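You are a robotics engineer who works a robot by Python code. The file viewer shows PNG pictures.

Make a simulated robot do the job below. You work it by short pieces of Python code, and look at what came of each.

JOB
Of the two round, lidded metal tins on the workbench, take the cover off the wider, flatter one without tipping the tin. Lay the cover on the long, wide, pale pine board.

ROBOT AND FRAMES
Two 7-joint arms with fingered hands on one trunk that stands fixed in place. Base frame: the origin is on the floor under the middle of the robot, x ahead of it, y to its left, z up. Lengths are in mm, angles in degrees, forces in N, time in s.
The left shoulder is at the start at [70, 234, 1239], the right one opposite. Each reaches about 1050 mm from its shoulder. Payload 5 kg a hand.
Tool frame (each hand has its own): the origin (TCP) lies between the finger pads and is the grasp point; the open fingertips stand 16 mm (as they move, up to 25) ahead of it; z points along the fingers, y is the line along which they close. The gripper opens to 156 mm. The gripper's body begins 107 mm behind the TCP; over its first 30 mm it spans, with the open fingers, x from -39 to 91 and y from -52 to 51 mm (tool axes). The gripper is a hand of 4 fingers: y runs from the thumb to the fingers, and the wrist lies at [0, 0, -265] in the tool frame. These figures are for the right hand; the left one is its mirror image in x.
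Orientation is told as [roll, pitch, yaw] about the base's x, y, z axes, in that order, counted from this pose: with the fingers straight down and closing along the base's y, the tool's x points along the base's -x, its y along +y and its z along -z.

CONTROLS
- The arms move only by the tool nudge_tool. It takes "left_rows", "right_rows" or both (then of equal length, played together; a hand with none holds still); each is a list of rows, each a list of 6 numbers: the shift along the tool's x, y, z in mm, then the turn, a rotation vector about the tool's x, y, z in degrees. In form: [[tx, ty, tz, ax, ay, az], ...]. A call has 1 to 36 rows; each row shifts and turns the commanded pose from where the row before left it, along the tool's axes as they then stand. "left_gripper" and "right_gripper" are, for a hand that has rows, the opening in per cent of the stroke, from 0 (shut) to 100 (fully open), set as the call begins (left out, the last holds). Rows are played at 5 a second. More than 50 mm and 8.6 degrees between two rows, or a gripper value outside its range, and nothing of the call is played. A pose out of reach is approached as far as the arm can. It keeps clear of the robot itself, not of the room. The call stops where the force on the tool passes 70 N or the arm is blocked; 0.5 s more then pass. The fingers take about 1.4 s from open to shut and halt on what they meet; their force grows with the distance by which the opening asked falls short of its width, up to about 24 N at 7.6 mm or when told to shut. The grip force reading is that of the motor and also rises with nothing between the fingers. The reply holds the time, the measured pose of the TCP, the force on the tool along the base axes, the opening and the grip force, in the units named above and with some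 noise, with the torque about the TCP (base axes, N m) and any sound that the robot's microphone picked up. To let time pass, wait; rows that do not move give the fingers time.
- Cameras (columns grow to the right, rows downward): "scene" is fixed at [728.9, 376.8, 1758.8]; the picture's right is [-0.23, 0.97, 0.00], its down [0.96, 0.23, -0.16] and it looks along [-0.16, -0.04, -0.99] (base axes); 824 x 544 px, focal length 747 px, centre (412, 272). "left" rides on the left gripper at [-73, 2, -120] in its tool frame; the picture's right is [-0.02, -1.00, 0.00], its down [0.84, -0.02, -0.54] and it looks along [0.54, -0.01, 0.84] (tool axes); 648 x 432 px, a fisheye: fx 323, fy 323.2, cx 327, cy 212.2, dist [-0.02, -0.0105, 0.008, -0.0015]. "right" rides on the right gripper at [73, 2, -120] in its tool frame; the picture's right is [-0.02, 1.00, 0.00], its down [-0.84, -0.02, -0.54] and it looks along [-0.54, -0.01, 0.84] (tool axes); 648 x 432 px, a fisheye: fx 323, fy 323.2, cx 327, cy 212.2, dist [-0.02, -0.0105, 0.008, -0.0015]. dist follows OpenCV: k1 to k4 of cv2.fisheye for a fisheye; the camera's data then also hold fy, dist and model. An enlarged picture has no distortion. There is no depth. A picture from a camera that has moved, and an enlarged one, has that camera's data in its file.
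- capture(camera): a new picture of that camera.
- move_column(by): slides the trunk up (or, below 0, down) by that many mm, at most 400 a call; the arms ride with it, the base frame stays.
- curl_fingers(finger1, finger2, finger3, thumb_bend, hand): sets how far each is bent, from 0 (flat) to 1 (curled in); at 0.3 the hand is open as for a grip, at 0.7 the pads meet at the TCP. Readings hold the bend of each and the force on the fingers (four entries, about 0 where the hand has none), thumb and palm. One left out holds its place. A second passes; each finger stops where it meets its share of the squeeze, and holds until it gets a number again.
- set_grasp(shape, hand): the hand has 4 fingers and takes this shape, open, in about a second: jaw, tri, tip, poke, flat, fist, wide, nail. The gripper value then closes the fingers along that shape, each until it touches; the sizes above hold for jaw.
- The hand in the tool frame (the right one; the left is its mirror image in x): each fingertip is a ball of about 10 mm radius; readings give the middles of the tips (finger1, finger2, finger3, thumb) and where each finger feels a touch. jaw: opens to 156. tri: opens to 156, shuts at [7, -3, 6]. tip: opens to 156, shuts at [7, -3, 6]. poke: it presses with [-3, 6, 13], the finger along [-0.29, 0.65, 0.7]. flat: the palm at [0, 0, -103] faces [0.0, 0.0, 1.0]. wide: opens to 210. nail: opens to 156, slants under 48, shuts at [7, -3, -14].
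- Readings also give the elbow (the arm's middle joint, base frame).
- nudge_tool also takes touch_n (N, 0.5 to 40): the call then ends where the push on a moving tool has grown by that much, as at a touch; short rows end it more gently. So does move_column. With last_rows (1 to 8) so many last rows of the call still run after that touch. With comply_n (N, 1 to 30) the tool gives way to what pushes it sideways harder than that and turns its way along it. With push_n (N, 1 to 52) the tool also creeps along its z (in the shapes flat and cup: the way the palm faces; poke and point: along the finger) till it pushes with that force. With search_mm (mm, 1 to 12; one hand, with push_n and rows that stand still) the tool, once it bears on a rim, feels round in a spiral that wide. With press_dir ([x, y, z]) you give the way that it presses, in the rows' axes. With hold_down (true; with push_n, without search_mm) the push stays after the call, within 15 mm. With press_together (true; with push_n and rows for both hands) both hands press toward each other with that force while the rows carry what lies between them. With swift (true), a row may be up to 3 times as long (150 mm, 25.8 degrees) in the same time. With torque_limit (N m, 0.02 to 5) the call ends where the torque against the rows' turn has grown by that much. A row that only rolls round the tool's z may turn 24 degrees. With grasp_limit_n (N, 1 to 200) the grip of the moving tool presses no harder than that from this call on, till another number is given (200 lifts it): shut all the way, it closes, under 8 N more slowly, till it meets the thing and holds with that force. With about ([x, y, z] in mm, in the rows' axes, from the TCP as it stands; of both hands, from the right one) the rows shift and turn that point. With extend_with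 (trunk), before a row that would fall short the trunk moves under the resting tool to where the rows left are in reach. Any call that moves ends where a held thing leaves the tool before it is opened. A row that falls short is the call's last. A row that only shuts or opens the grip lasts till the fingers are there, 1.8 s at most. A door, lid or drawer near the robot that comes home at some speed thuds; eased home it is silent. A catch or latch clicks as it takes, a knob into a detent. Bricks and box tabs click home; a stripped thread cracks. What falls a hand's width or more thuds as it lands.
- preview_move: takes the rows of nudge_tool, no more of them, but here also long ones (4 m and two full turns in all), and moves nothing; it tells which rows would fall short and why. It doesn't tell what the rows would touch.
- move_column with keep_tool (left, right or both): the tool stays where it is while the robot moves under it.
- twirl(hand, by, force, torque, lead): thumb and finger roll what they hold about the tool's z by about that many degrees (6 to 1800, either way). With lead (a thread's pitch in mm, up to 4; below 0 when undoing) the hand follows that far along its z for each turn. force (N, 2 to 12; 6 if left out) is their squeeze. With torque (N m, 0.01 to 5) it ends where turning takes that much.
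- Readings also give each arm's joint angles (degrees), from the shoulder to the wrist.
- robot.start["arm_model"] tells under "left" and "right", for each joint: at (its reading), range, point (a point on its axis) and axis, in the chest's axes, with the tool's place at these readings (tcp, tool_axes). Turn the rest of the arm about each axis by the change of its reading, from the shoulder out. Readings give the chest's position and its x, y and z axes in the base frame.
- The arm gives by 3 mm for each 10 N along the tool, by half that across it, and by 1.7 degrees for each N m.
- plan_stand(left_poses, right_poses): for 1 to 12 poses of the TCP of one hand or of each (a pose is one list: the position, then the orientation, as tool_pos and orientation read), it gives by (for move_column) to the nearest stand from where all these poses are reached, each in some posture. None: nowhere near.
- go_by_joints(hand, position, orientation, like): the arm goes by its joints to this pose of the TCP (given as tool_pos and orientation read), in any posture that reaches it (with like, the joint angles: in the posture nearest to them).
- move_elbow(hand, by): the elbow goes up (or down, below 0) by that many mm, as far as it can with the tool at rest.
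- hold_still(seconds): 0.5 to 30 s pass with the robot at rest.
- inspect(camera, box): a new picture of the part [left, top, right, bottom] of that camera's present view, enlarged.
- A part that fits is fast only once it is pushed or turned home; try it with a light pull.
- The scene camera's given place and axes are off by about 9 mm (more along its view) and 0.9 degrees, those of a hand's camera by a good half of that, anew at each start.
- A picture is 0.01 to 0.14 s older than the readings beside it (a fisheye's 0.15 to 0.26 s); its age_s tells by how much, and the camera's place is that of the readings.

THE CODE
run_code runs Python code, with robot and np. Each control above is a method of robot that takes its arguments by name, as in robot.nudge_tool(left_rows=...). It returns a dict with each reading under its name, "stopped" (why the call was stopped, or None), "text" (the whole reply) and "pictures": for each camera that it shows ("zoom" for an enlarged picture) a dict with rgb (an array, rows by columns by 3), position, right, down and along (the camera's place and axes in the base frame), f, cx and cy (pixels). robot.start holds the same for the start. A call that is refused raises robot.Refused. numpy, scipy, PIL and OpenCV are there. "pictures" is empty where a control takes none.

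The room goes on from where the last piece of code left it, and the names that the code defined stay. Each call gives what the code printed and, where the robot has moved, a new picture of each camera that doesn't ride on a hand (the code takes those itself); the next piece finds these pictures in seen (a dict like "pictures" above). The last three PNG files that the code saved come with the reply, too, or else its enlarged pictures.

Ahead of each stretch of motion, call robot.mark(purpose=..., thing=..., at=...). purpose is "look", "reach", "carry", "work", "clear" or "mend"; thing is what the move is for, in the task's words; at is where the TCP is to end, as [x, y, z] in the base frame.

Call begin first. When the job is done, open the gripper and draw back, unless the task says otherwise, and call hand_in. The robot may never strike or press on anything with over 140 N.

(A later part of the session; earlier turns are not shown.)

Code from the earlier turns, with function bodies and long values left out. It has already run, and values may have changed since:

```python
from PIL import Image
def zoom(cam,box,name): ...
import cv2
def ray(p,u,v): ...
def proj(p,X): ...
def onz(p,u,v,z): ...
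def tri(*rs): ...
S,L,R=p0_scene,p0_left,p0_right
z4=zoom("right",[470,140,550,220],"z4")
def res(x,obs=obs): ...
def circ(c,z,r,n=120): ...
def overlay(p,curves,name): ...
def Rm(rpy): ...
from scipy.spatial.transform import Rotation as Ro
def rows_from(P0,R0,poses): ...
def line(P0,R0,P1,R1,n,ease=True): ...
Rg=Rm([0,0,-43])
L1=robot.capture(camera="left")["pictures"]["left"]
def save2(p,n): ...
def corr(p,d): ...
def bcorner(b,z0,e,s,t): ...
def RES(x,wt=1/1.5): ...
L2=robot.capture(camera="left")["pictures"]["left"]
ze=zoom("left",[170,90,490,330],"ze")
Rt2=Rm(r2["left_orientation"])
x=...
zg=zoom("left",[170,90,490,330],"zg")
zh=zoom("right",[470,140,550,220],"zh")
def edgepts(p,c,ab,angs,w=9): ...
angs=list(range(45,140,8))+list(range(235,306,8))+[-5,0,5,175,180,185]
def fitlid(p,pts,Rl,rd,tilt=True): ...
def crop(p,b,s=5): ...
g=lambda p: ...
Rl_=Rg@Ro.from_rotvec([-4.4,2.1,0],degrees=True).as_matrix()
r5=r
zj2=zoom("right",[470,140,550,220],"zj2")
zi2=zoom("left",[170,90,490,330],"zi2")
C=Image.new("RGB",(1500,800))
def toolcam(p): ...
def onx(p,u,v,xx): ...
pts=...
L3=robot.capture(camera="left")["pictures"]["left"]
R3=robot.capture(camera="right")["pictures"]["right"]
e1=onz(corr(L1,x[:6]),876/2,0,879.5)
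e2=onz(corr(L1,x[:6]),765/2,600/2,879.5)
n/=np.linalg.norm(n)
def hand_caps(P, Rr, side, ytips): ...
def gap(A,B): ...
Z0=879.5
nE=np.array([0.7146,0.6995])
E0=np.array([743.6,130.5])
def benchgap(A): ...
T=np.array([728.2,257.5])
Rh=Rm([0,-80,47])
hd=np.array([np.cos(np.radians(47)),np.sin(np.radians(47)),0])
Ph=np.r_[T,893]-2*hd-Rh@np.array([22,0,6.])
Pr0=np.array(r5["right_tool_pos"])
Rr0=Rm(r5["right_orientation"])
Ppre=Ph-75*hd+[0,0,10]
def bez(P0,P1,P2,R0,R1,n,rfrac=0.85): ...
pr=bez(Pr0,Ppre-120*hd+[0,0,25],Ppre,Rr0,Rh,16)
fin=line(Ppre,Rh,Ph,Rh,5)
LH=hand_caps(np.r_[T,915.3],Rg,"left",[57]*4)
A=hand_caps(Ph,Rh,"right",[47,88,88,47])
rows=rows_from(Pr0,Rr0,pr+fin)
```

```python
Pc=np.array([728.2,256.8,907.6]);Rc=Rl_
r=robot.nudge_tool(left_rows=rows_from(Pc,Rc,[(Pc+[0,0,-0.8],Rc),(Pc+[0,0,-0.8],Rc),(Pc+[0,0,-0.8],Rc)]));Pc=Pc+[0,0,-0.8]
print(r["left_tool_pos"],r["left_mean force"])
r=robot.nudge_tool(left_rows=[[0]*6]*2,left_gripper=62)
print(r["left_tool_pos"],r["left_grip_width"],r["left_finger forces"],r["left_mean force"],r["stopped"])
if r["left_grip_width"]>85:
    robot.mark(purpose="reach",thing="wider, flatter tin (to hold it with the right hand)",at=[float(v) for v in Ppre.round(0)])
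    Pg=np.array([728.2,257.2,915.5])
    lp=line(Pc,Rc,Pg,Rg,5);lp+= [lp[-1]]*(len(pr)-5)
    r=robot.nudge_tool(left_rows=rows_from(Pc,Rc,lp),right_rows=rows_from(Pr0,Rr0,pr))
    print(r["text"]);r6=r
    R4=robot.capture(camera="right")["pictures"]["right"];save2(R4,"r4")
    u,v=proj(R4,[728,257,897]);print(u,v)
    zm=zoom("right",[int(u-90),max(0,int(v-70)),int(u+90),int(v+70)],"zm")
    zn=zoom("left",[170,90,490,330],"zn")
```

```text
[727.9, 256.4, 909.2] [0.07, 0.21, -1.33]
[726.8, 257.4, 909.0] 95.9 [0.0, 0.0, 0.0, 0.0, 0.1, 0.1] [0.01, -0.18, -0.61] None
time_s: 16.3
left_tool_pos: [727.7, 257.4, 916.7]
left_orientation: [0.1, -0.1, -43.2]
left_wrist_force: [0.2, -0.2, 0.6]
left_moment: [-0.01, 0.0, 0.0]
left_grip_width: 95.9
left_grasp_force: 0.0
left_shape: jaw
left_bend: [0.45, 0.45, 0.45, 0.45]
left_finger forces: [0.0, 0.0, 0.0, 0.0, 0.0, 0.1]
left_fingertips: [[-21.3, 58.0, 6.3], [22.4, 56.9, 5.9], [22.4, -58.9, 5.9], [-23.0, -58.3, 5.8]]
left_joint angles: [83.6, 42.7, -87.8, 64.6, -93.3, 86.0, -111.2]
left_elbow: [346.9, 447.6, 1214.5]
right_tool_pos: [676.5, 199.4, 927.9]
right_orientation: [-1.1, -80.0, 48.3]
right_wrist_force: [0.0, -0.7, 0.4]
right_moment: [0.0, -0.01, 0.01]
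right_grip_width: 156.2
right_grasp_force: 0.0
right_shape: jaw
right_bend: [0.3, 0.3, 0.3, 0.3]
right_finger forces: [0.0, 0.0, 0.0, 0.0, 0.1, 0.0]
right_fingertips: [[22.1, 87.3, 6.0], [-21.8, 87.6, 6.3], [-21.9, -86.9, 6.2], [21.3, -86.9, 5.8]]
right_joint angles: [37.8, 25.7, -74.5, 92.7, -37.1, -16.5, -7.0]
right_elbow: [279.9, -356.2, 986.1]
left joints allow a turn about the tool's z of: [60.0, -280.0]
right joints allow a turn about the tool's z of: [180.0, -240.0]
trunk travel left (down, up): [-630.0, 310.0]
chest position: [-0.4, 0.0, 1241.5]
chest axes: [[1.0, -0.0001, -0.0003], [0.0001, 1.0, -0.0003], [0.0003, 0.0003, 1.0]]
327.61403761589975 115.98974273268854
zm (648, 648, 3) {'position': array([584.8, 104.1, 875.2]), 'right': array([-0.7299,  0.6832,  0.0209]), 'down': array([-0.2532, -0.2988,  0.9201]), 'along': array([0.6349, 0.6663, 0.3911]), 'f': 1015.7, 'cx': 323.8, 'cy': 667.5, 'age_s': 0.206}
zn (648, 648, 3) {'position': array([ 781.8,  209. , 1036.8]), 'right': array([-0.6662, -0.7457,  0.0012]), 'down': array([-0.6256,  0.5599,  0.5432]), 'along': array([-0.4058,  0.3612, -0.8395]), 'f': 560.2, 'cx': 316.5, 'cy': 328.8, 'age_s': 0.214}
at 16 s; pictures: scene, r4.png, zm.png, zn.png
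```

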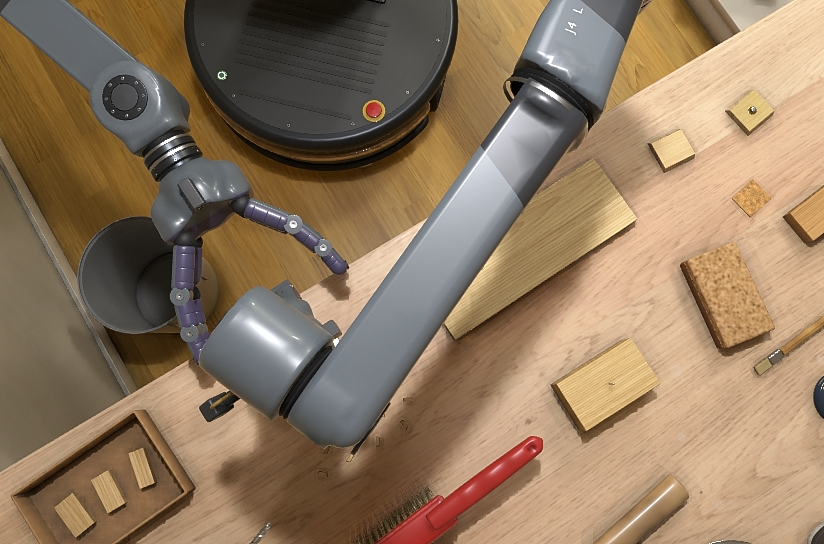

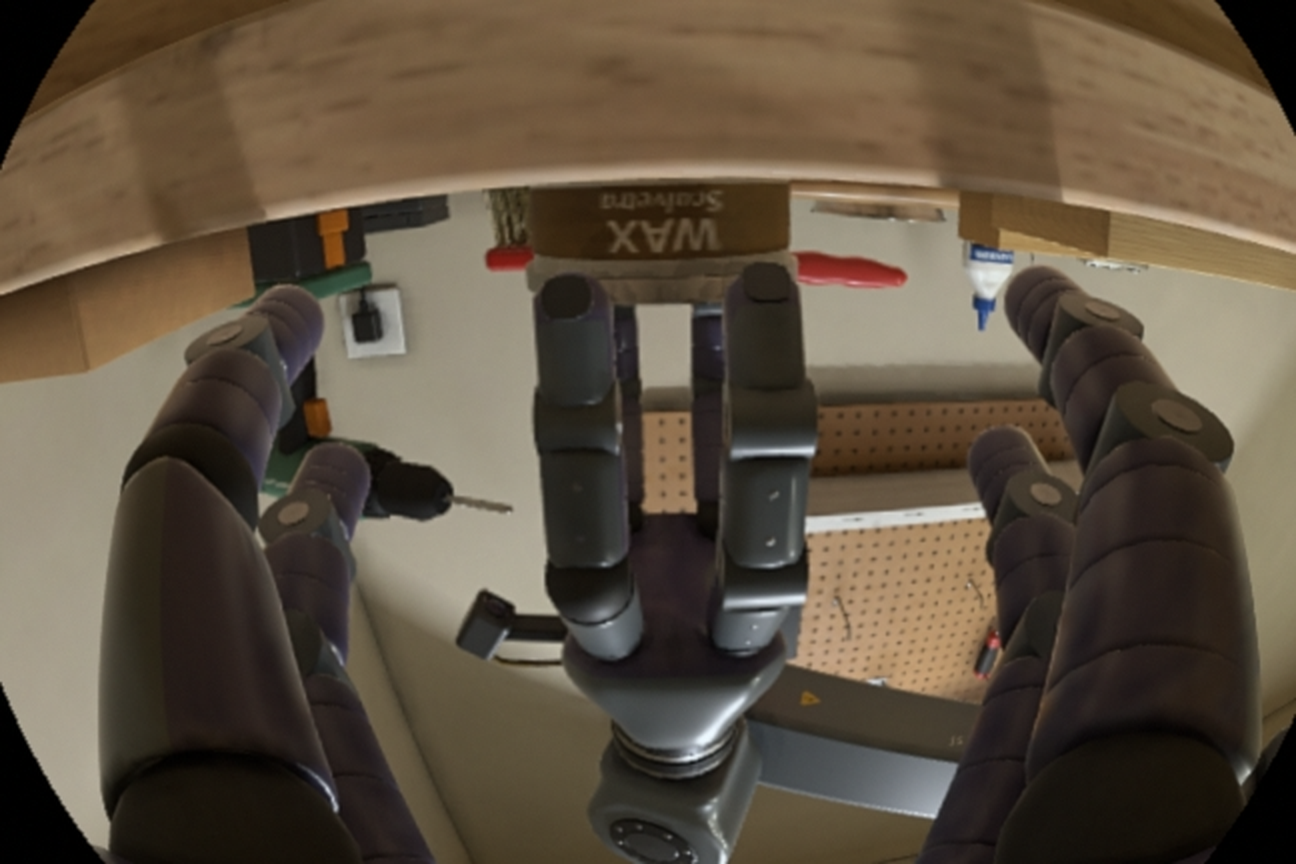

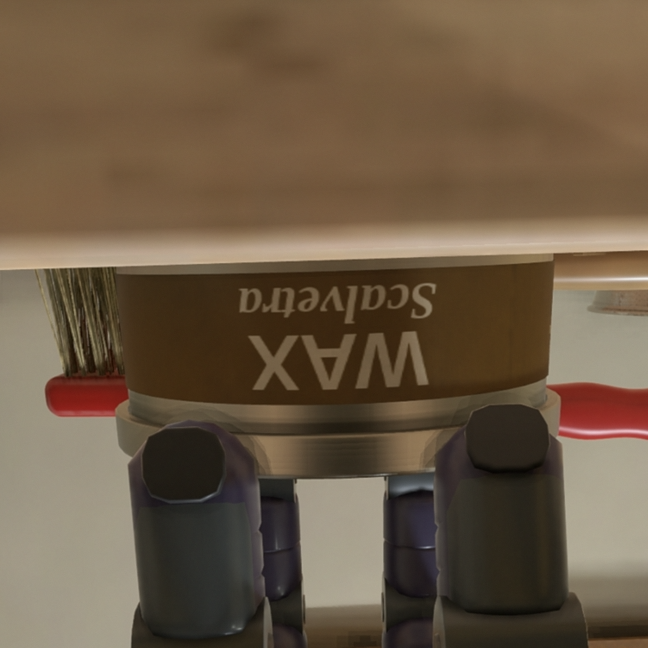

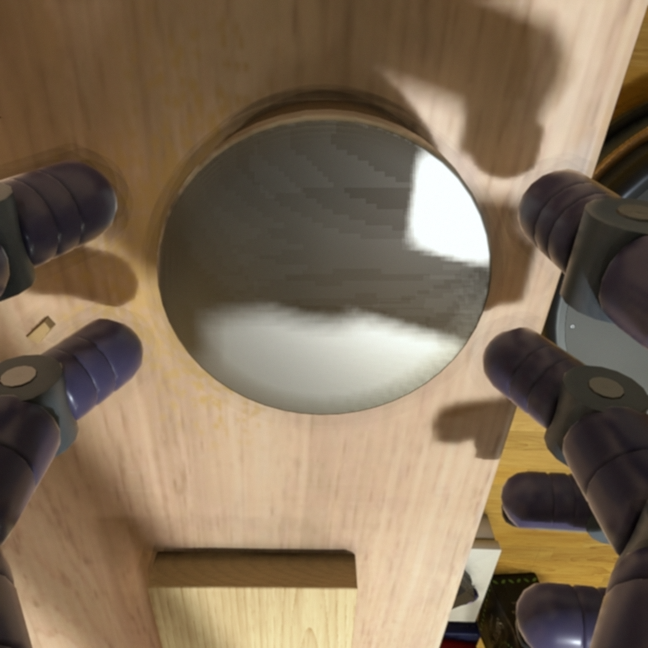

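```python
pts=edgepts(zn,(325,267),(166,147),angs,5);print("lid in left tool",fitlid(zn,pts,42.0,r6))
q=corr(zm,x[6:12]);print(q["position"],x[6:12])
def atdist(p,u,v,off):
    o,d=ray(p,u,v);s=((np.r_[T,0]+off*hd-o)@hd)/(d@hd);return (o+d*s).round(1)
for nm,p in (("corr",q),("raw",zm)):
  print(nm)
  for k,(u,v,off) in {"bench edge":(335,258,-77),"label bot":(335,270,-39.5),"label top":(335,405,-39.5),"skirt low":(345,436,-42.3),"lid top":(345,478,-42),"body L":(120,320,-7),"body R":(552,320,-7),"lid L":(116,425,-8),"lid R":(561,410,-8)}.items():
    X=atdist(p,u,v,off);print("  ",k,X,round((X[:2]-T)@np.array([-hd[1],hd[0]]),1))
PL=np.array(r6["left_tool_pos"]);RL=Rm(r6["left_orientation"]);PR=np.array(r6["right_tool_pos"]);RR=Rm(r6["right_orientation"])
zo=zoom("right",[130,100,540,300],"zo")
for nm,z_ in (("o1",zm),("o2",zo)):
  im=z_["rgb"].copy();pp=corr(z_,x[6:12])
  for X in [PL+RL@np.array(t) for t in r6["left_fingertips"]]+[PR+RR@np.array(t) for t in r6["right_fingertips"]]:
    u,v=proj(pp,X);cv2.circle(im,(int(u),int(v)),int(10*pp["f"]/np.dot(X-pp["position"],pp["along"])),(255,0,0),1)
  Image.fromarray(im).save(nm+".png")
```

```text
lid in left tool (array([-0.5, -0.8,  3.7]), array([-0.3,  0.2]), np.float64(0.09))
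[587.93861051 110.4682467  877.98474375] [ 2.1183726  -0.13510754  7.32493533  0.15777698 -0.71167958  0.07530342]
corr
   bench edge [674.3 202.5 880. ] 1.9
   label bot [700.  229.8 882.3] 1.7
   label top [700.3 229.5 902.1] 1.3
   skirt low [697.3 228.5 906.5] 2.8
   lid top [697.6 228.6 913.2] 2.7
   body L [751.2 226.5 890.6] -38.0
   body R [693.4 280.4 892.7] 41.1
   lid L [752.4 224.  909.4] -40.5
   lid R [690.9 281.4 908.7] 43.6
raw
   bench edge [674.7 202.1 877.7] 1.3
   label bot [700.1 229.7 880.2] 1.6
   label top [700.4 229.5 900.8] 1.2
   skirt low [697.3 228.5 905.4] 2.8
   lid top [697.6 228.6 912.4] 2.7
   body L [752.  225.7 889.1] -39.1
   body R [692.1 281.6 890.8] 42.8
   lid L [753.2 223.3 908.5] -41.6
   lid R [689.5 282.7 907.4] 45.5
zo (648, 648, 3) {'position': array([584.8, 104.1, 875.2]), 'right': array([-0.7299,  0.6832,  0.0209]), 'down': array([-0.2532, -0.2988,  0.9201]), 'along': array([0.6349, 0.6663, 0.3911]), 'f': 410.1, 'cx': 306.2, 'cy': 345.0, 'age_s': 0.206}
at 16 s; pictures: zo.png, o1.png, o2.png
```

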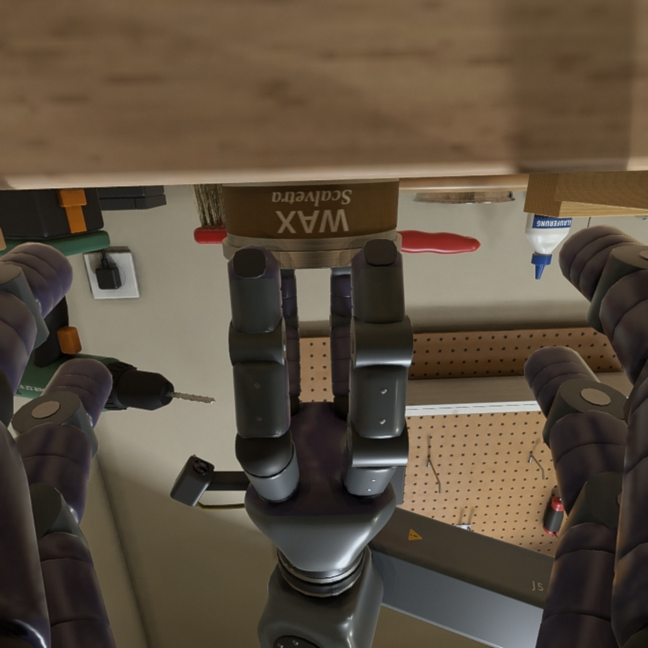

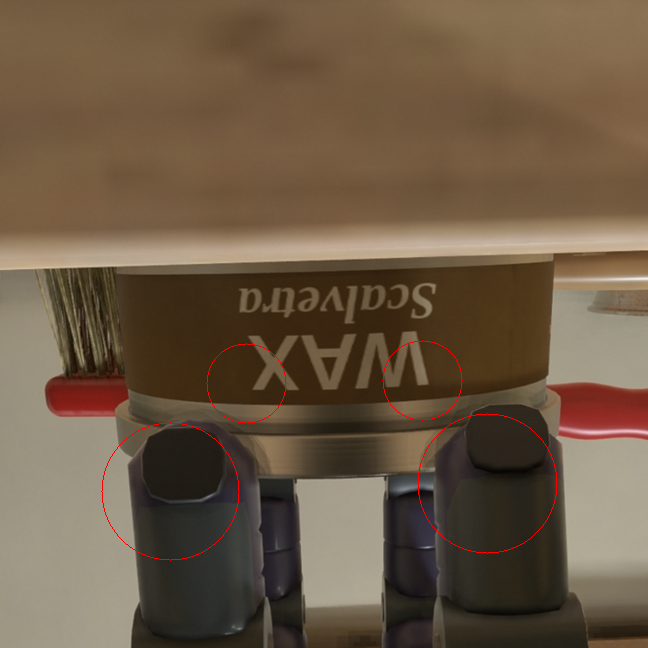

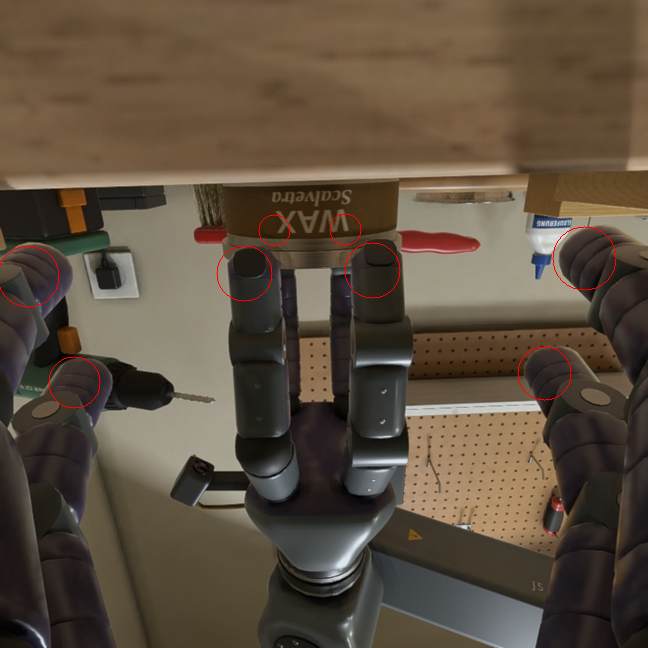

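```python
lat=np.array([-hd[1],hd[0],0])
Pcr=Ppre.copy();Pn=Pcr+73.7*hd+1.3*lat+[0,0,-10.5]
robot.mark(purpose="reach",thing="wider, flatter tin (to hold it with the right hand)",at=[float(v) for v in Pn.round(0)])
rp=line(Pcr,Rh,Pn,Rh,6)
Pg2=Pg+[0,0,-1.0]
r=robot.nudge_tool(right_rows=rows_from(Pcr,Rh,rp),left_rows=rows_from(Pg,Rg,line(Pg,Rg,Pg2,Rg,6)))
Pcr=Pn;Pg=Pg2
print(r["text"]);r7=r
zo=zoom("right",[130,60,540,320],"zo")
L4=robot.capture(camera="left")["pictures"]["left"];save2(L4,"l4")
```

```text
time_s: 18.0
left_tool_pos: [726.7, 256.5, 915.7]
left_orientation: [0.1, -0.1, -43.2]
left_wrist_force: [-0.5, 0.0, -0.1]
left_moment: [-0.01, 0.0, 0.02]
left_grip_width: 95.9
left_grasp_force: 0.1
left_shape: jaw
left_bend: [0.45, 0.45, 0.45, 0.45]
left_finger forces: [0.0, 0.1, 0.0, 0.1, 0.0, 0.0]
left_fingertips: [[-21.3, 58.0, 6.3], [22.4, 56.9, 5.9], [22.4, -58.9, 5.9], [-23.0, -58.3, 5.8]]
left_joint angles: [83.5, 42.6, -87.8, 64.5, -93.3, 85.9, -111.2]
left_elbow: [348.8, 447.3, 1211.4]
right_tool_pos: [723.7, 255.1, 917.5]
right_orientation: [-1.2, -80.1, 48.3]
right_wrist_force: [0.2, -0.1, -0.4]
right_moment: [-0.02, -0.03, 0.01]
right_grip_width: 156.2
right_grasp_force: 0.1
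right_shape: jaw
right_bend: [0.3, 0.3, 0.3, 0.3]
right_finger forces: [0.1, 0.0, 0.0, 0.0, 0.0, 0.0]
right_fingertips: [[22.1, 87.3, 6.0], [-21.8, 87.6, 6.3], [-21.9, -86.9, 6.2], [21.3, -86.9, 5.8]]
right_joint angles: [39.7, 13.3, -72.1, 77.1, -38.6, -12.1, -7.8]
right_elbow: [300.6, -285.6, 979.0]
left joints allow a turn about the tool's z of: [60.0, -280.0]
right joints allow a turn about the tool's z of: [150.0, -250.0]
trunk travel left (down, up): [-630.0, 310.0]
chest position: [-0.4, 0.1, 1241.5]
chest axes: [[1.0, 0.0, -0.0003], [0.0, 1.0, -0.0003], [0.0003, 0.0003, 1.0]]
zo (648, 648, 3) {'position': array([632.2, 160. , 864.4]), 'right': array([-0.7311,  0.6819,  0.0211]), 'down': array([-0.2528, -0.2996,  0.92  ]), 'along': array([0.6336, 0.6673, 0.3914]), 'f': 389.3, 'cx': 305.8, 'cy': 364.3, 'age_s': 0.221}
at 18 s; pictures: scene, zo.png, l4.png
```

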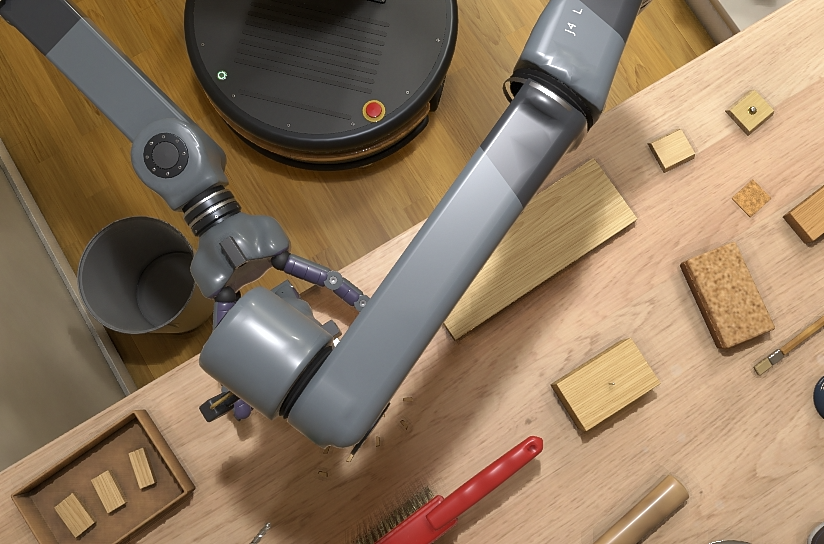

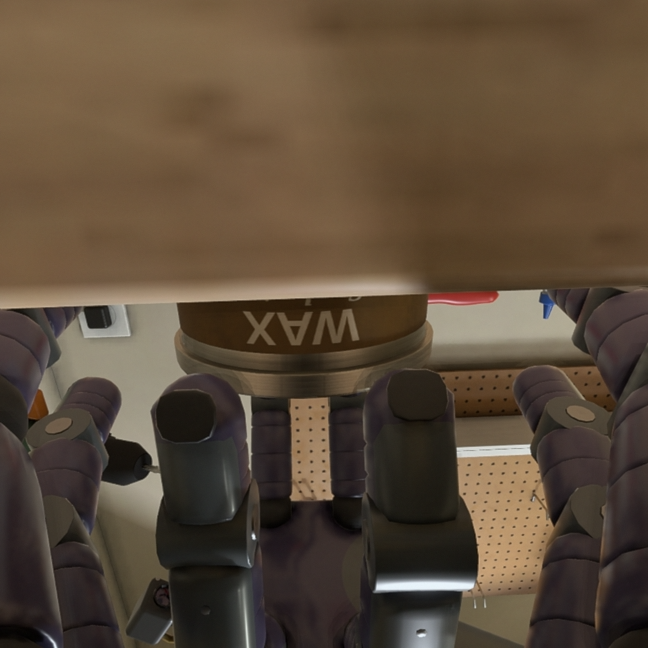

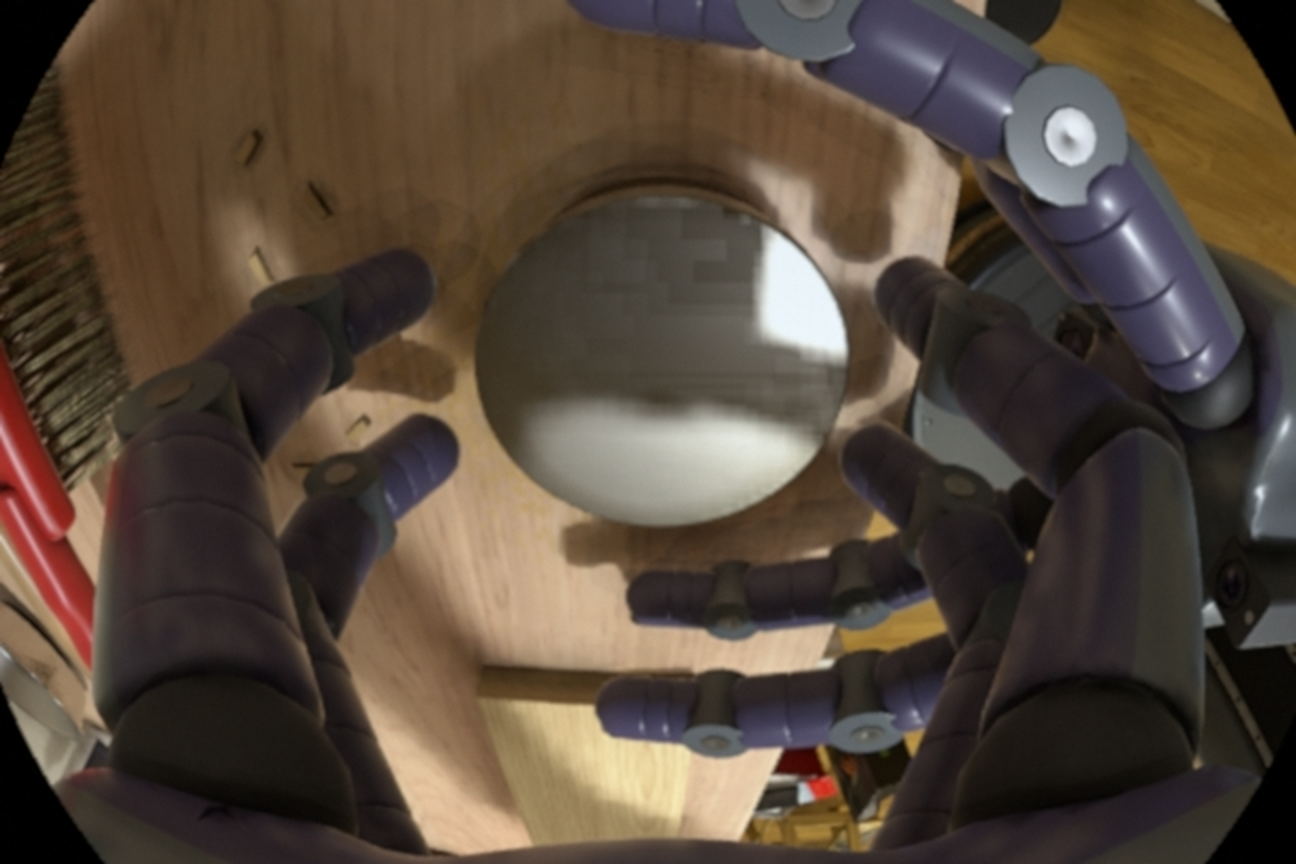

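```python
PR=np.array(r7["right_tool_pos"]);RR=Rm(r7["right_orientation"]);q=corr(L4,x[:6])
for t,uv in zip(r7["right_fingertips"][:2],((654,597),(629,708))):
    X=PR+RR@np.array(t);o,d=ray(q,uv[0]/2,uv[1]/2);s=((X-o)@lat)/(d@lat);Y=o+d*s
    print(X.round(1),(proj(q,X)*2).round(0),Y.round(1),"along",round((Y[:2]-T)@hd[:2],1),"lat",round((Y[:2]-T)@lat[:2],1))
zn2=zoom("left",[170,90,490,330],"zn2")
pts=edgepts(zn2,(327,268),(167,148),angs,5);print("lid in left tool",fitlid(zn2,pts,42.0,r7))
```

```text
[661.2 316.  894.4] [659. 594.] [662.3 317.2 895.6] along -1.3 lat 88.9
[666.2 322.1 937.6] [631. 704.] [666.6 322.4 938.9] along 5.5 lat 89.3
zn2 (648, 648, 3) {'position': array([ 781.9,  209.3, 1036.5]), 'right': array([-0.666, -0.746,  0.001]), 'down': array([-0.6267,  0.5601,  0.5418]), 'along': array([-0.4047,  0.3603, -0.8405]), 'f': 560.2, 'cx': 316.5, 'cy': 328.8, 'age_s': 0.196}
lid in left tool (array([-0. , -0.9,  3.1]), array([-0. ,  0.9]), np.float64(0.09))
at 18 s; pictures: zn2.png
```

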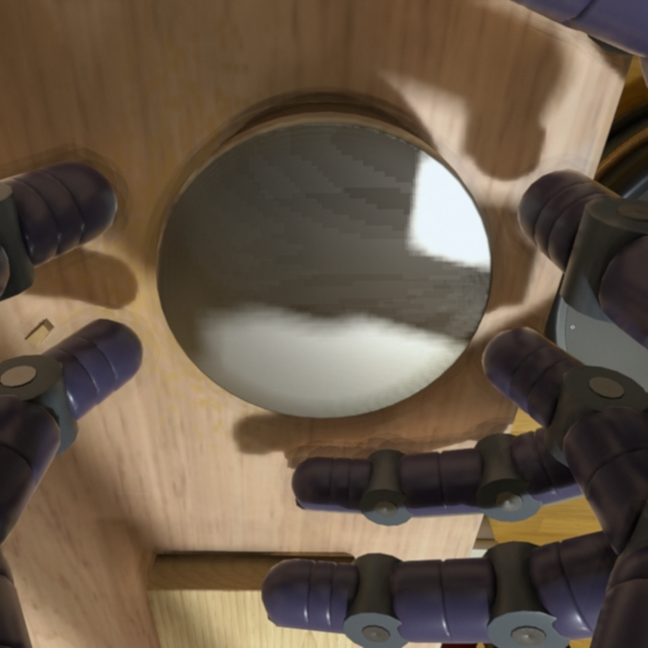

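```python
robot.mark(purpose="work",thing="wider, flatter tin (hold it down)",at=[724,255,917])
r=robot.curl_fingers(finger1=0.7,thumb_bend=0.7,hand="right")
print(r["text"]);r8=r
L5=robot.capture(camera="left")["pictures"]["left"];save2(L5,"l5")
zo=zoom("right",[130,60,540,320],"zo")
zn2=zoom("left",[170,90,490,330],"zn2")
pts=edgepts(zn2,(327,268),(167,148),angs,6);print("lid in left tool",fitlid(zn2,pts,42.0,r8))
```

```text
time_s: 19.3
left_tool_pos: [726.7, 256.3, 915.8]
left_orientation: [0.1, -0.1, -43.2]
left_wrist_force: [-1.0, 0.6, 0.5]
left_mean force: [-0.15, -0.25, -0.13]
left_moment: [0.0, 0.04, 0.01]
left_grip_width: 95.9
left_grasp_force: 0.1
left_shape: jaw
left_bend: [0.45, 0.45, 0.45, 0.45]
left_finger forces: [0.1, 0.1, 0.0, 0.0, 0.0, 0.0]
left_fingertips: [[-21.3, 58.0, 6.3], [22.4, 56.9, 5.9], [22.4, -58.9, 5.9], [-23.0, -58.3, 5.8]]
left_joint angles: [83.5, 42.6, -87.8, 64.5, -93.3, 85.9, -111.2]
left_elbow: [348.8, 447.3, 1211.4]
right_tool_pos: [723.5, 253.7, 916.9]
right_orientation: [-1.3, -80.0, 48.4]
right_wrist_force: [0.5, -0.8, -0.2]
right_mean force: [-0.1, -0.1, -0.16]
right_moment: [0.0, 0.01, 0.01]
right_grip_width: 74.8
right_grasp_force: 11.2
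right_shape: fingers
right_bend: [0.44, 0.3, 0.3, 0.69]
right_finger forces: [10.7, 0.0, 0.0, 0.0, 11.1, 0.1]
right_fingertips: [[22.1, 59.2, 12.9], [-21.8, 87.6, 6.3], [-21.9, -86.9, 6.2], [22.1, -30.1, 14.6]]
right_touch: [[21.6, 52.6, 10.0], -, -, [21.7, -24.9, 10.0]]
right_joint angles: [39.7, 13.3, -72.2, 77.1, -38.5, -12.3, -7.8]
right_elbow: [300.6, -285.6, 979.0]
trunk travel left (down, up): [-630.0, 310.0]
chest position: [-0.4, -0.1, 1241.5]
chest axes: [[1.0, 0.0, -0.0002], [0.0, 1.0, -0.0001], [0.0002, 0.0001, 1.0]]
zo (648, 648, 3) {'position': array([633.4, 160.9, 864.9]), 'right': array([-0.7307,  0.6823,  0.0197]), 'down': array([-0.2535, -0.2982,  0.9202]), 'along': array([0.6338, 0.6675, 0.3909]), 'f': 389.3, 'cx': 305.8, 'cy': 364.3, 'age_s': 0.22}
zn2 (648, 648, 3) {'position': array([ 781.9,  209.1, 1036.6]), 'right': array([-0.6659, -0.746 ,  0.001 ]), 'down': array([-0.6267,  0.56  ,  0.5419]), 'along': array([-0.4048,  0.3603, -0.8405]), 'f': 560.2, 'cx': 316.5, 'cy': 328.8, 'age_s': 0.195}
lid in left tool (array([-0.1, -1.6,  4.5]), array([ 2.2, -2.7]), np.float64(0.76))
at 19 s; pictures: scene, l5.png, zo.png, zn2.png
```

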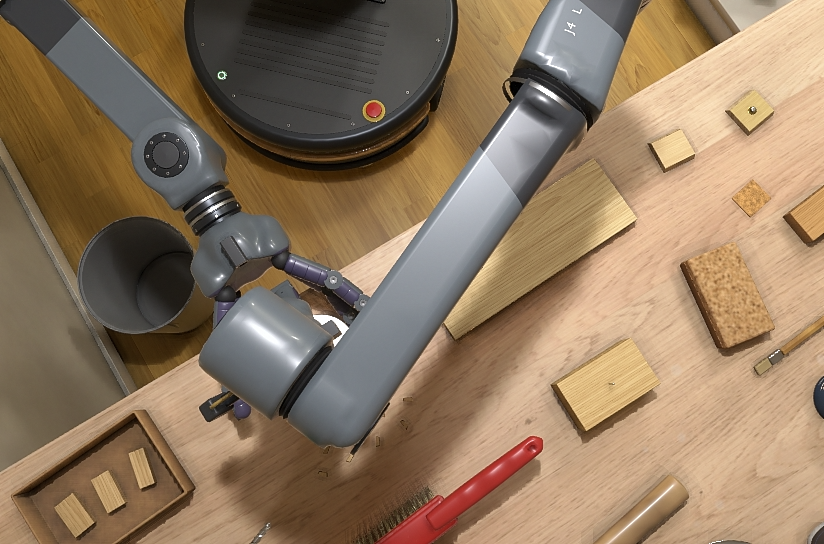

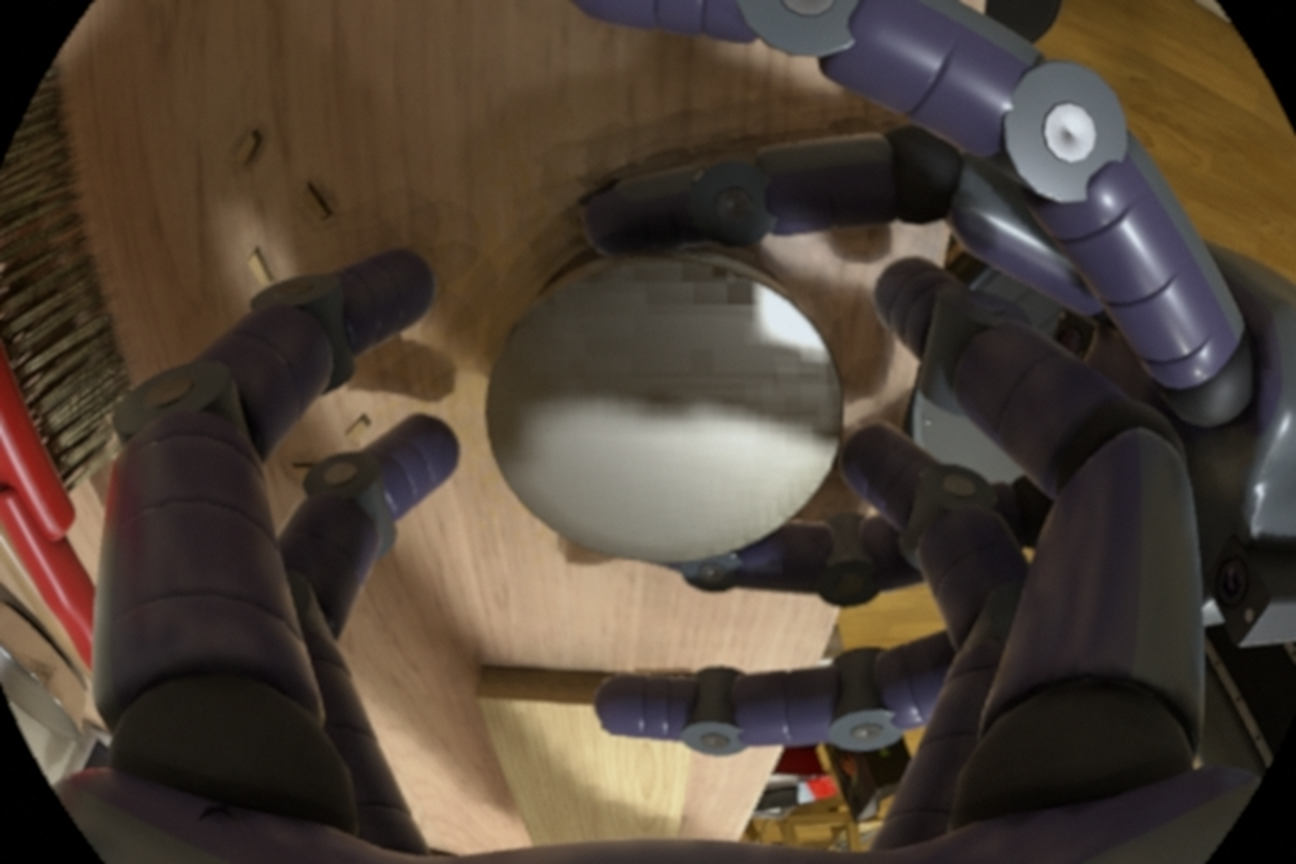

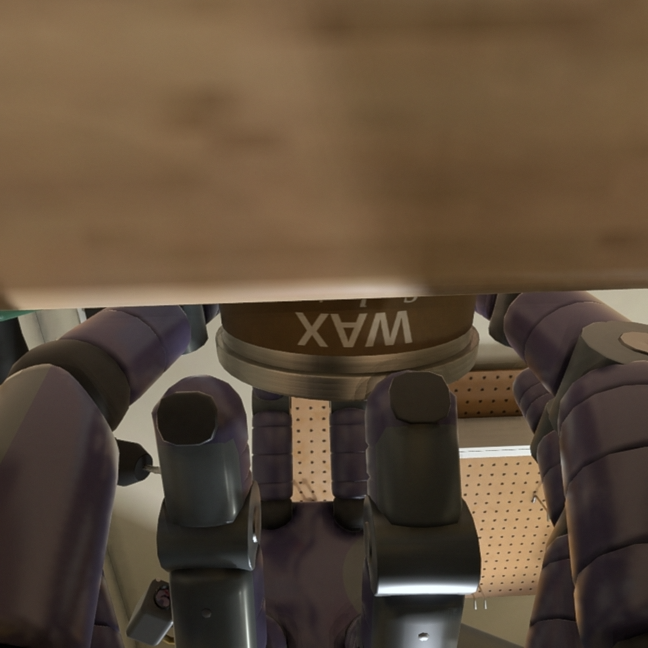

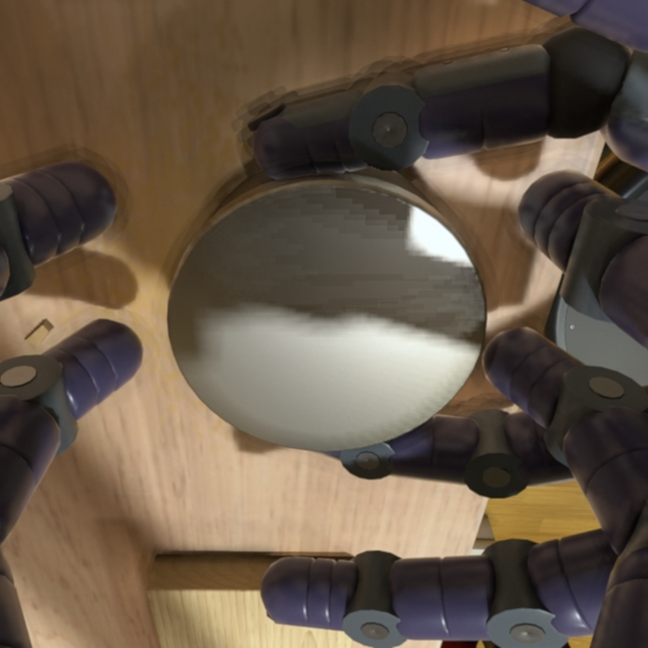

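```python
angs2=list(range(100,140,6))+list(range(235,306,8))+[-5,0,5,15,25,160,170,175,180,185,195]
pts=edgepts(zn2,(327,320),(159.5,132),angs2,5);fl=fitlid(zn2,pts,42.0,r8);print(fl,fitlid(zn2,pts,42.0,r8,False))
im=zn2["rgb"].copy()
for u,v in pts: cv2.circle(im,(int(round(u)),int(round(v))),1,(255,0,0),-1)
Image.fromarray(im).save("o1.png")
PR=np.array(r8["right_tool_pos"]);RR=Rm(r8["right_orientation"]);q=corr(L5,x[:6])
# joints of the right hand as seen from the left camera, in the right tool frame
def inright(uv,xx):
    o,d=ray(q,uv[0]/2,uv[1]/2);o=RR.T@(o-PR);d=RR.T@d;return (o+d*(xx-o[0])/d[0]).round(0)
for k,uv,xx in (("th j3",(733,203),11),("th j2",(925,172),22),("f3 j2",(1070,132),-33),("f3 base",(1205,385),-22),("f1 j3",(710,572),11),("f1 j2",(848,580),11),("f2 j3",(716,740),-33),("f2 j2",(868,731),-33)):
    print(k,inright(uv,xx))
A=hand_caps(PR,RR,"right",[59,88,88,30])
c=fl[0];Tn=(Pg+Rg@np.array([c[0],c[1],0]))
print(Tn)
for yaw in (-43,-39,-35,-31):
    print(yaw,[[round(float(gap(A,hand_caps(Tn+[0,0,dz],Rm([0,0,yaw]),"left",[w]*4))),1) for dz in (0,20,40,60)] for w in (57,44)])
```

```text
(array([ 4. , -1.5,  7.6]), array([117.7,  -4.8]), np.float64(0.14)) (array([13.6, -1.9,  2.9]), array([0., 0.]), np.float64(0.21))
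th j3 [ 11. -40.  -8.]
th j2 [ 22. -50. -49.]
f3 j2 [-33. -68. -57.]
f3 base [ -22.  -29. -107.]
f1 j3 [11. 64. -9.]
f1 j2 [ 11.  61. -49.]
f2 j3 [-33.  84. -18.]
f2 j2 [-33.  72. -56.]
[724.25158765 258.83096289 914.5       ]
-43 [[5.6, 6.7, 12.4, 17.2], [7.7, 10.6, 15.8, 24.7]]
-39 [[7.5, 8.8, 14.1, 19.0], [9.6, 12.9, 17.8, 26.0]]
-35 [[5.2, 6.8, 12.4, 17.5], [7.6, 10.9, 16.4, 26.3]]
-31 [[3.2, 4.5, 10.7, 16.1], [4.6, 9.0, 14.9, 25.6]]
at 19 s; pictures: o1.png
```

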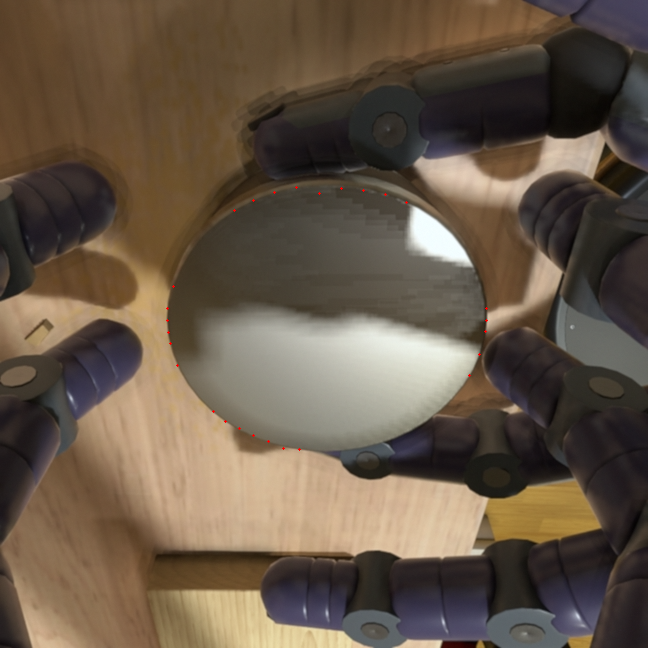

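```python
PLm=np.array(r8["left_tool_pos"])
sh=Rg@np.array([14.5,-2.0,0])
for yaw in (-43,-39,-35,-31,-27):
    print(yaw,[[round(float(gap(A,hand_caps(PLm+sh+[0,0,dz],Rm([0,0,yaw]),"left",[w]*4))),1) for dz in (0,20,40,60)] for w in (57,44)])
```

```text
-43 [[-4.1, -2.8, 2.8, 8.8], [-1.5, 0.8, 8.5, 16.3]]
-39 [[-1.4, -0.4, 5.4, 11.1], [0.6, 3.6, 10.2, 17.7]]
-35 [[2.2, 2.8, 7.8, 12.8], [3.6, 6.1, 12.0, 19.0]]
-31 [[5.6, 6.7, 10.8, 15.1], [7.1, 8.9, 14.4, 20.7]]
-27 [[8.9, 9.9, 14.2, 17.9], [10.7, 12.2, 17.3, 22.7]]
at 19 s; pictures: none, as the robot has not moved
```

```python
Rg2=Rm([0,0,-31]);Pn=Pg+sh+[0,0,-0.4]
robot.mark(purpose="reach",thing="cover of the wider, flatter tin",at=[float(v) for v in (PLm+sh).round(0)])
r=robot.nudge_tool(left_rows=rows_from(Pg,Rg,line(Pg,Rg,Pn,Rg2,3)));Pg=Pn
print(r["left_tool_pos"],r["left_orientation"],r["left_wrist_force"],r["left_finger forces"],r["right_finger forces"],r["stopped"])
zn3=zoom("left",[170,90,490,330],"zn3")
pts=edgepts(zn3,(323,268),(167,148),angs2,7);fl=fitlid(zn3,pts,42.0,r,False);print(fl)
if np.hypot(fl[0][0]+0.8,fl[0][1])<2 and max(r["left_finger forces"])<0.5:
    r=robot.nudge_tool(left_rows=[[0]*6]*2,left_gripper=0,grasp_limit_n=10)
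    print(r["text"]);r9=r
    zo=zoom("right",[200,150,460,290],"zo")
    zn4=zoom("left",[170,90,490,330],"zn4")
    pts=edgepts(zn4,(323,268),(167,148),angs2,7);print(fitlid(zn4,pts,42.0,r,False))
```

```text
[716.1, 266.4, 914.7] [0.2, -0.2, -31.2] [0.0, 0.0, 0.4] [0.0, 0.1, 0.1, 0.1, 0.0, 0.1] [14.5, 0.0, 0.1, 0.0, 14.8, 0.1] None
zn3 (648, 648, 3) {'position': array([ 778.1,  228.3, 1035.3]), 'right': array([-4.977e-01, -8.674e-01, -3.000e-04]), 'down': array([-0.7286,  0.4178,  0.5428]), 'along': array([-0.4707,  0.2703, -0.8398]), 'f': 560.2, 'cx': 316.5, 'cy': 328.8, 'age_s': 0.211}
(array([ 0.4, -0.6,  1.6]), array([0., 0.]), np.float64(0.41))
time_s: 22.5
left_tool_pos: [716.4, 265.9, 914.0]
left_orientation: [0.0, -0.2, -31.4]
left_wrist_force: [0.3, -0.2, -0.6]
left_mean force: [-0.03, -0.38, -0.21]
left_moment: [-0.02, 0.02, -0.02]
left_grip_width: 62.6
left_grasp_force: 9.6
left_shape: jaw
left_bend: [0.56, 0.51, 0.5, 0.56]
left_finger forces: [7.0, 7.5, 7.0, 0.1, 7.4, 0.0]
left_fingertips: [[-21.9, 36.4, 6.3], [22.5, 47.6, 6.1], [21.4, -49.3, 6.0], [-22.9, -39.1, 5.9]]
left_touch: [[-18.2, 30.6, 5.7], [19.6, 40.4, 4.8], [20.4, -42.7, 4.7], [-19.6, -32.1, 5.4]]
left_joint angles: [83.2, 45.1, -87.6, 67.7, -93.6, 85.8, -98.7]
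left_elbow: [340.5, 460.2, 1215.8]
right_tool_pos: [723.4, 254.2, 916.9]
right_orientation: [-1.2, -80.0, 48.3]
right_wrist_force: [-0.2, 0.5, -0.3]
right_mean force: [0.19, 0.18, 0.07]
right_moment: [0.03, 0.04, 0.01]
right_grip_width: 74.2
right_grasp_force: 14.4
right_shape: fingers
right_bend: [0.4, 0.3, 0.3, 0.71]
right_finger forces: [14.4, 0.1, 0.0, 0.0, 14.4, 0.1]
right_fingertips: [[22.3, 66.1, 12.4], [-21.8, 87.6, 6.3], [-21.9, -86.9, 6.2], [21.9, -23.1, 13.7]]
right_touch: [[22.5, 61.4, 4.1], -, -, [22.0, -16.7, 12.1]]
right_joint angles: [39.6, 13.3, -72.2, 77.1, -38.6, -12.3, -7.8]
right_elbow: [300.6, -285.6, 979.0]
left joints allow a turn about the tool's z of: [70.0, -270.0]
trunk travel left (down, up): [-630.0, 310.0]
chest position: [-0.3, -0.1, 1241.4]
chest axes: [[1.0, 0.0, -0.0004], [0.0, 1.0, -0.0002], [0.0004, 0.0002, 1.0]]
zo (648, 648, 3) {'position': array([633.4, 161.3, 864.9]), 'right': array([-0.7313,  0.6818,  0.02  ]), 'down': array([-0.2533, -0.2988,  0.9201]), 'along': array([0.6332, 0.6678, 0.3912]), 'f': 741.2, 'cx': 315.4, 'cy': 303.7, 'age_s': 0.234}
zn4 (648, 648, 3) {'position': array([ 777.9,  228.6, 1034.7]), 'right': array([-4.996e-01, -8.662e-01,  2.000e-04]), 'down': array([-0.7277,  0.4199,  0.5424]), 'along': array([-0.4699,  0.2709, -0.8402]), 'f': 560.2, 'cx': 316.5, 'cy': 328.8, 'age_s': 0.209}
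(array([-0.7, -1.4,  0.1]), array([0., 0.]), np.float64(0.82))
at 23 s; pictures: scene, zn3.png, zo.png, zn4.png
```

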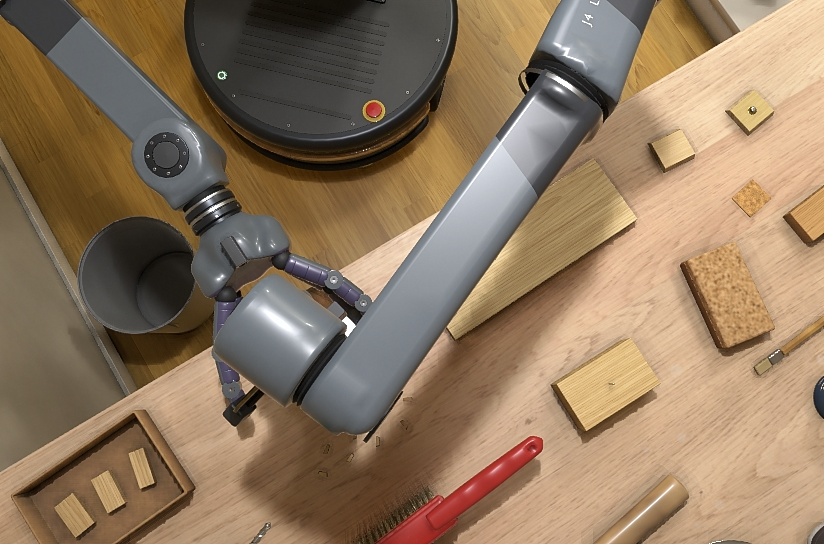

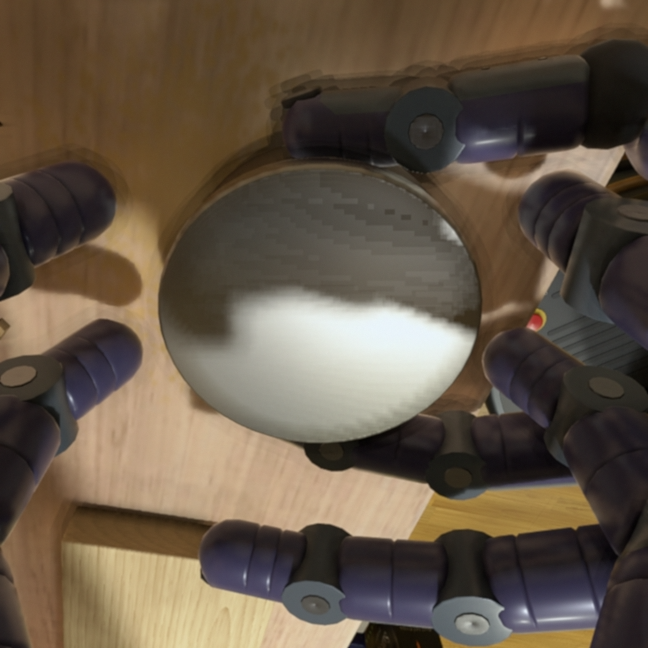

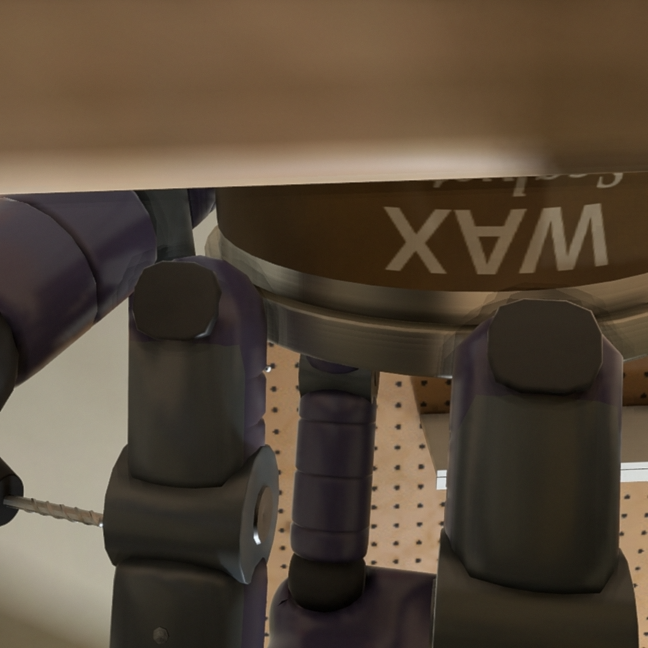

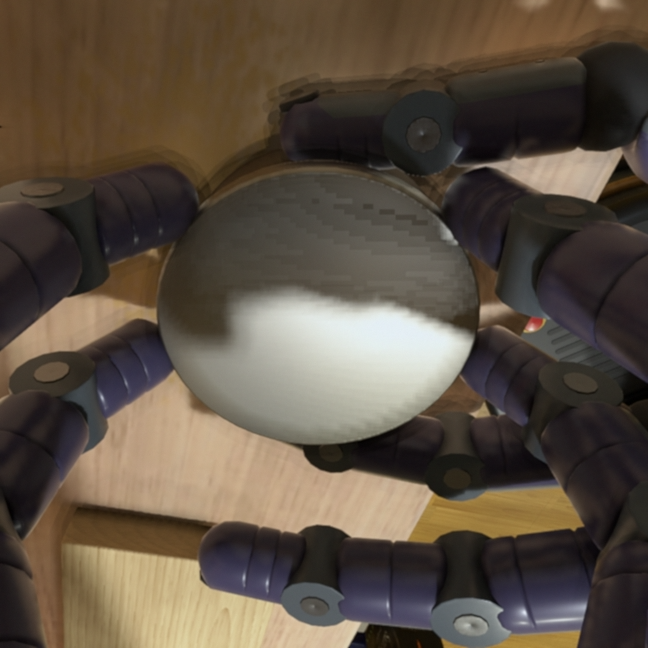

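```python
robot.mark(purpose="work",thing="cover of the wider, flatter tin",at=[716,266,930])
steps=[1.5,1.5,2,2,3,3,3]
r=robot.nudge_tool(left_rows=[[0,0,-s,0,0,0] for s in steps],touch_n=18)
print(r["text"]);r10=r
zo=zoom("right",[200,130,500,330],"zo")
zn5=zoom("left",[170,90,490,330],"zn5")
```

```text
time_s: 24.9
left_tool_pos: [715.6, 265.9, 929.6]
left_orientation: [0.0, -0.2, -31.3]
left_wrist_force: [0.2, -0.3, -0.8]
left_moment: [0.01, -0.01, -0.02]
left_grip_width: 62.3
left_grasp_force: 9.9
left_shape: jaw
left_bend: [0.56, 0.51, 0.5, 0.56]
left_finger forces: [7.2, 8.5, 7.9, 0.0, 7.9, 0.0]
left_fingertips: [[-22.0, 36.0, 6.1], [22.5, 47.6, 6.1], [21.9, -47.7, 5.6], [-22.2, -36.9, 6.7]]
left_touch: [[-18.0, 30.5, 5.4], [19.7, 40.4, 5.1], [20.2, -42.0, 5.6], [-18.6, -32.3, 4.6]]
left_joint angles: [84.2, 45.4, -87.1, 68.1, -93.4, 87.1, -98.6]
left_elbow: [341.7, 459.1, 1217.5]
right_tool_pos: [723.5, 253.7, 916.7]
right_orientation: [-1.2, -80.0, 48.3]
right_wrist_force: [0.3, -0.3, -1.6]
right_moment: [-0.01, 0.01, -0.01]
right_grip_width: 74.2
right_grasp_force: 14.4
right_shape: fingers
right_bend: [0.4, 0.3, 0.3, 0.71]
right_finger forces: [13.9, 0.0, 0.0, 0.0, 14.7, 0.1]
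right_fingertips: [[22.2, 67.4, 12.1], [-21.8, 87.6, 6.3], [-21.9, -86.9, 6.2], [21.9, -23.1, 13.7]]
right_touch: [[21.7, 61.3, 4.1], -, -, [21.6, -16.6, 11.9]]
right_joint angles: [39.7, 13.3, -72.2, 77.2, -38.5, -12.3, -7.8]
right_elbow: [300.6, -285.6, 979.0]
left joints allow a turn about the tool's z of: [70.0, -270.0]
trunk travel left (down, up): [-630.0, 310.0]
chest position: [-0.4, -0.1, 1241.4]
chest axes: [[1.0, 0.0, -0.0003], [0.0, 1.0, -0.0002], [0.0003, 0.0002, 1.0]]
heard: pop
zo (648, 648, 3) {'position': array([633.4, 160.8, 864.8]), 'right': array([-0.7309,  0.6822,  0.0198]), 'down': array([-0.2532, -0.2981,  0.9203]), 'along': array([0.6337, 0.6677, 0.3907]), 'f': 603.9, 'cx': 265.0, 'cy': 281.8, 'age_s': 0.231}
zn5 (648, 648, 3) {'position': array([ 779.9,  228.5, 1049.3]), 'right': array([-0.4981, -0.8671, -0.0009]), 'down': array([-0.7284,  0.4178,  0.543 ]), 'along': array([-0.4705,  0.2711, -0.8398]), 'f': 560.2, 'cx': 316.5, 'cy': 328.8, 'age_s': 0.207}
at 25 s; pictures: scene, zo.png, zn5.png
```

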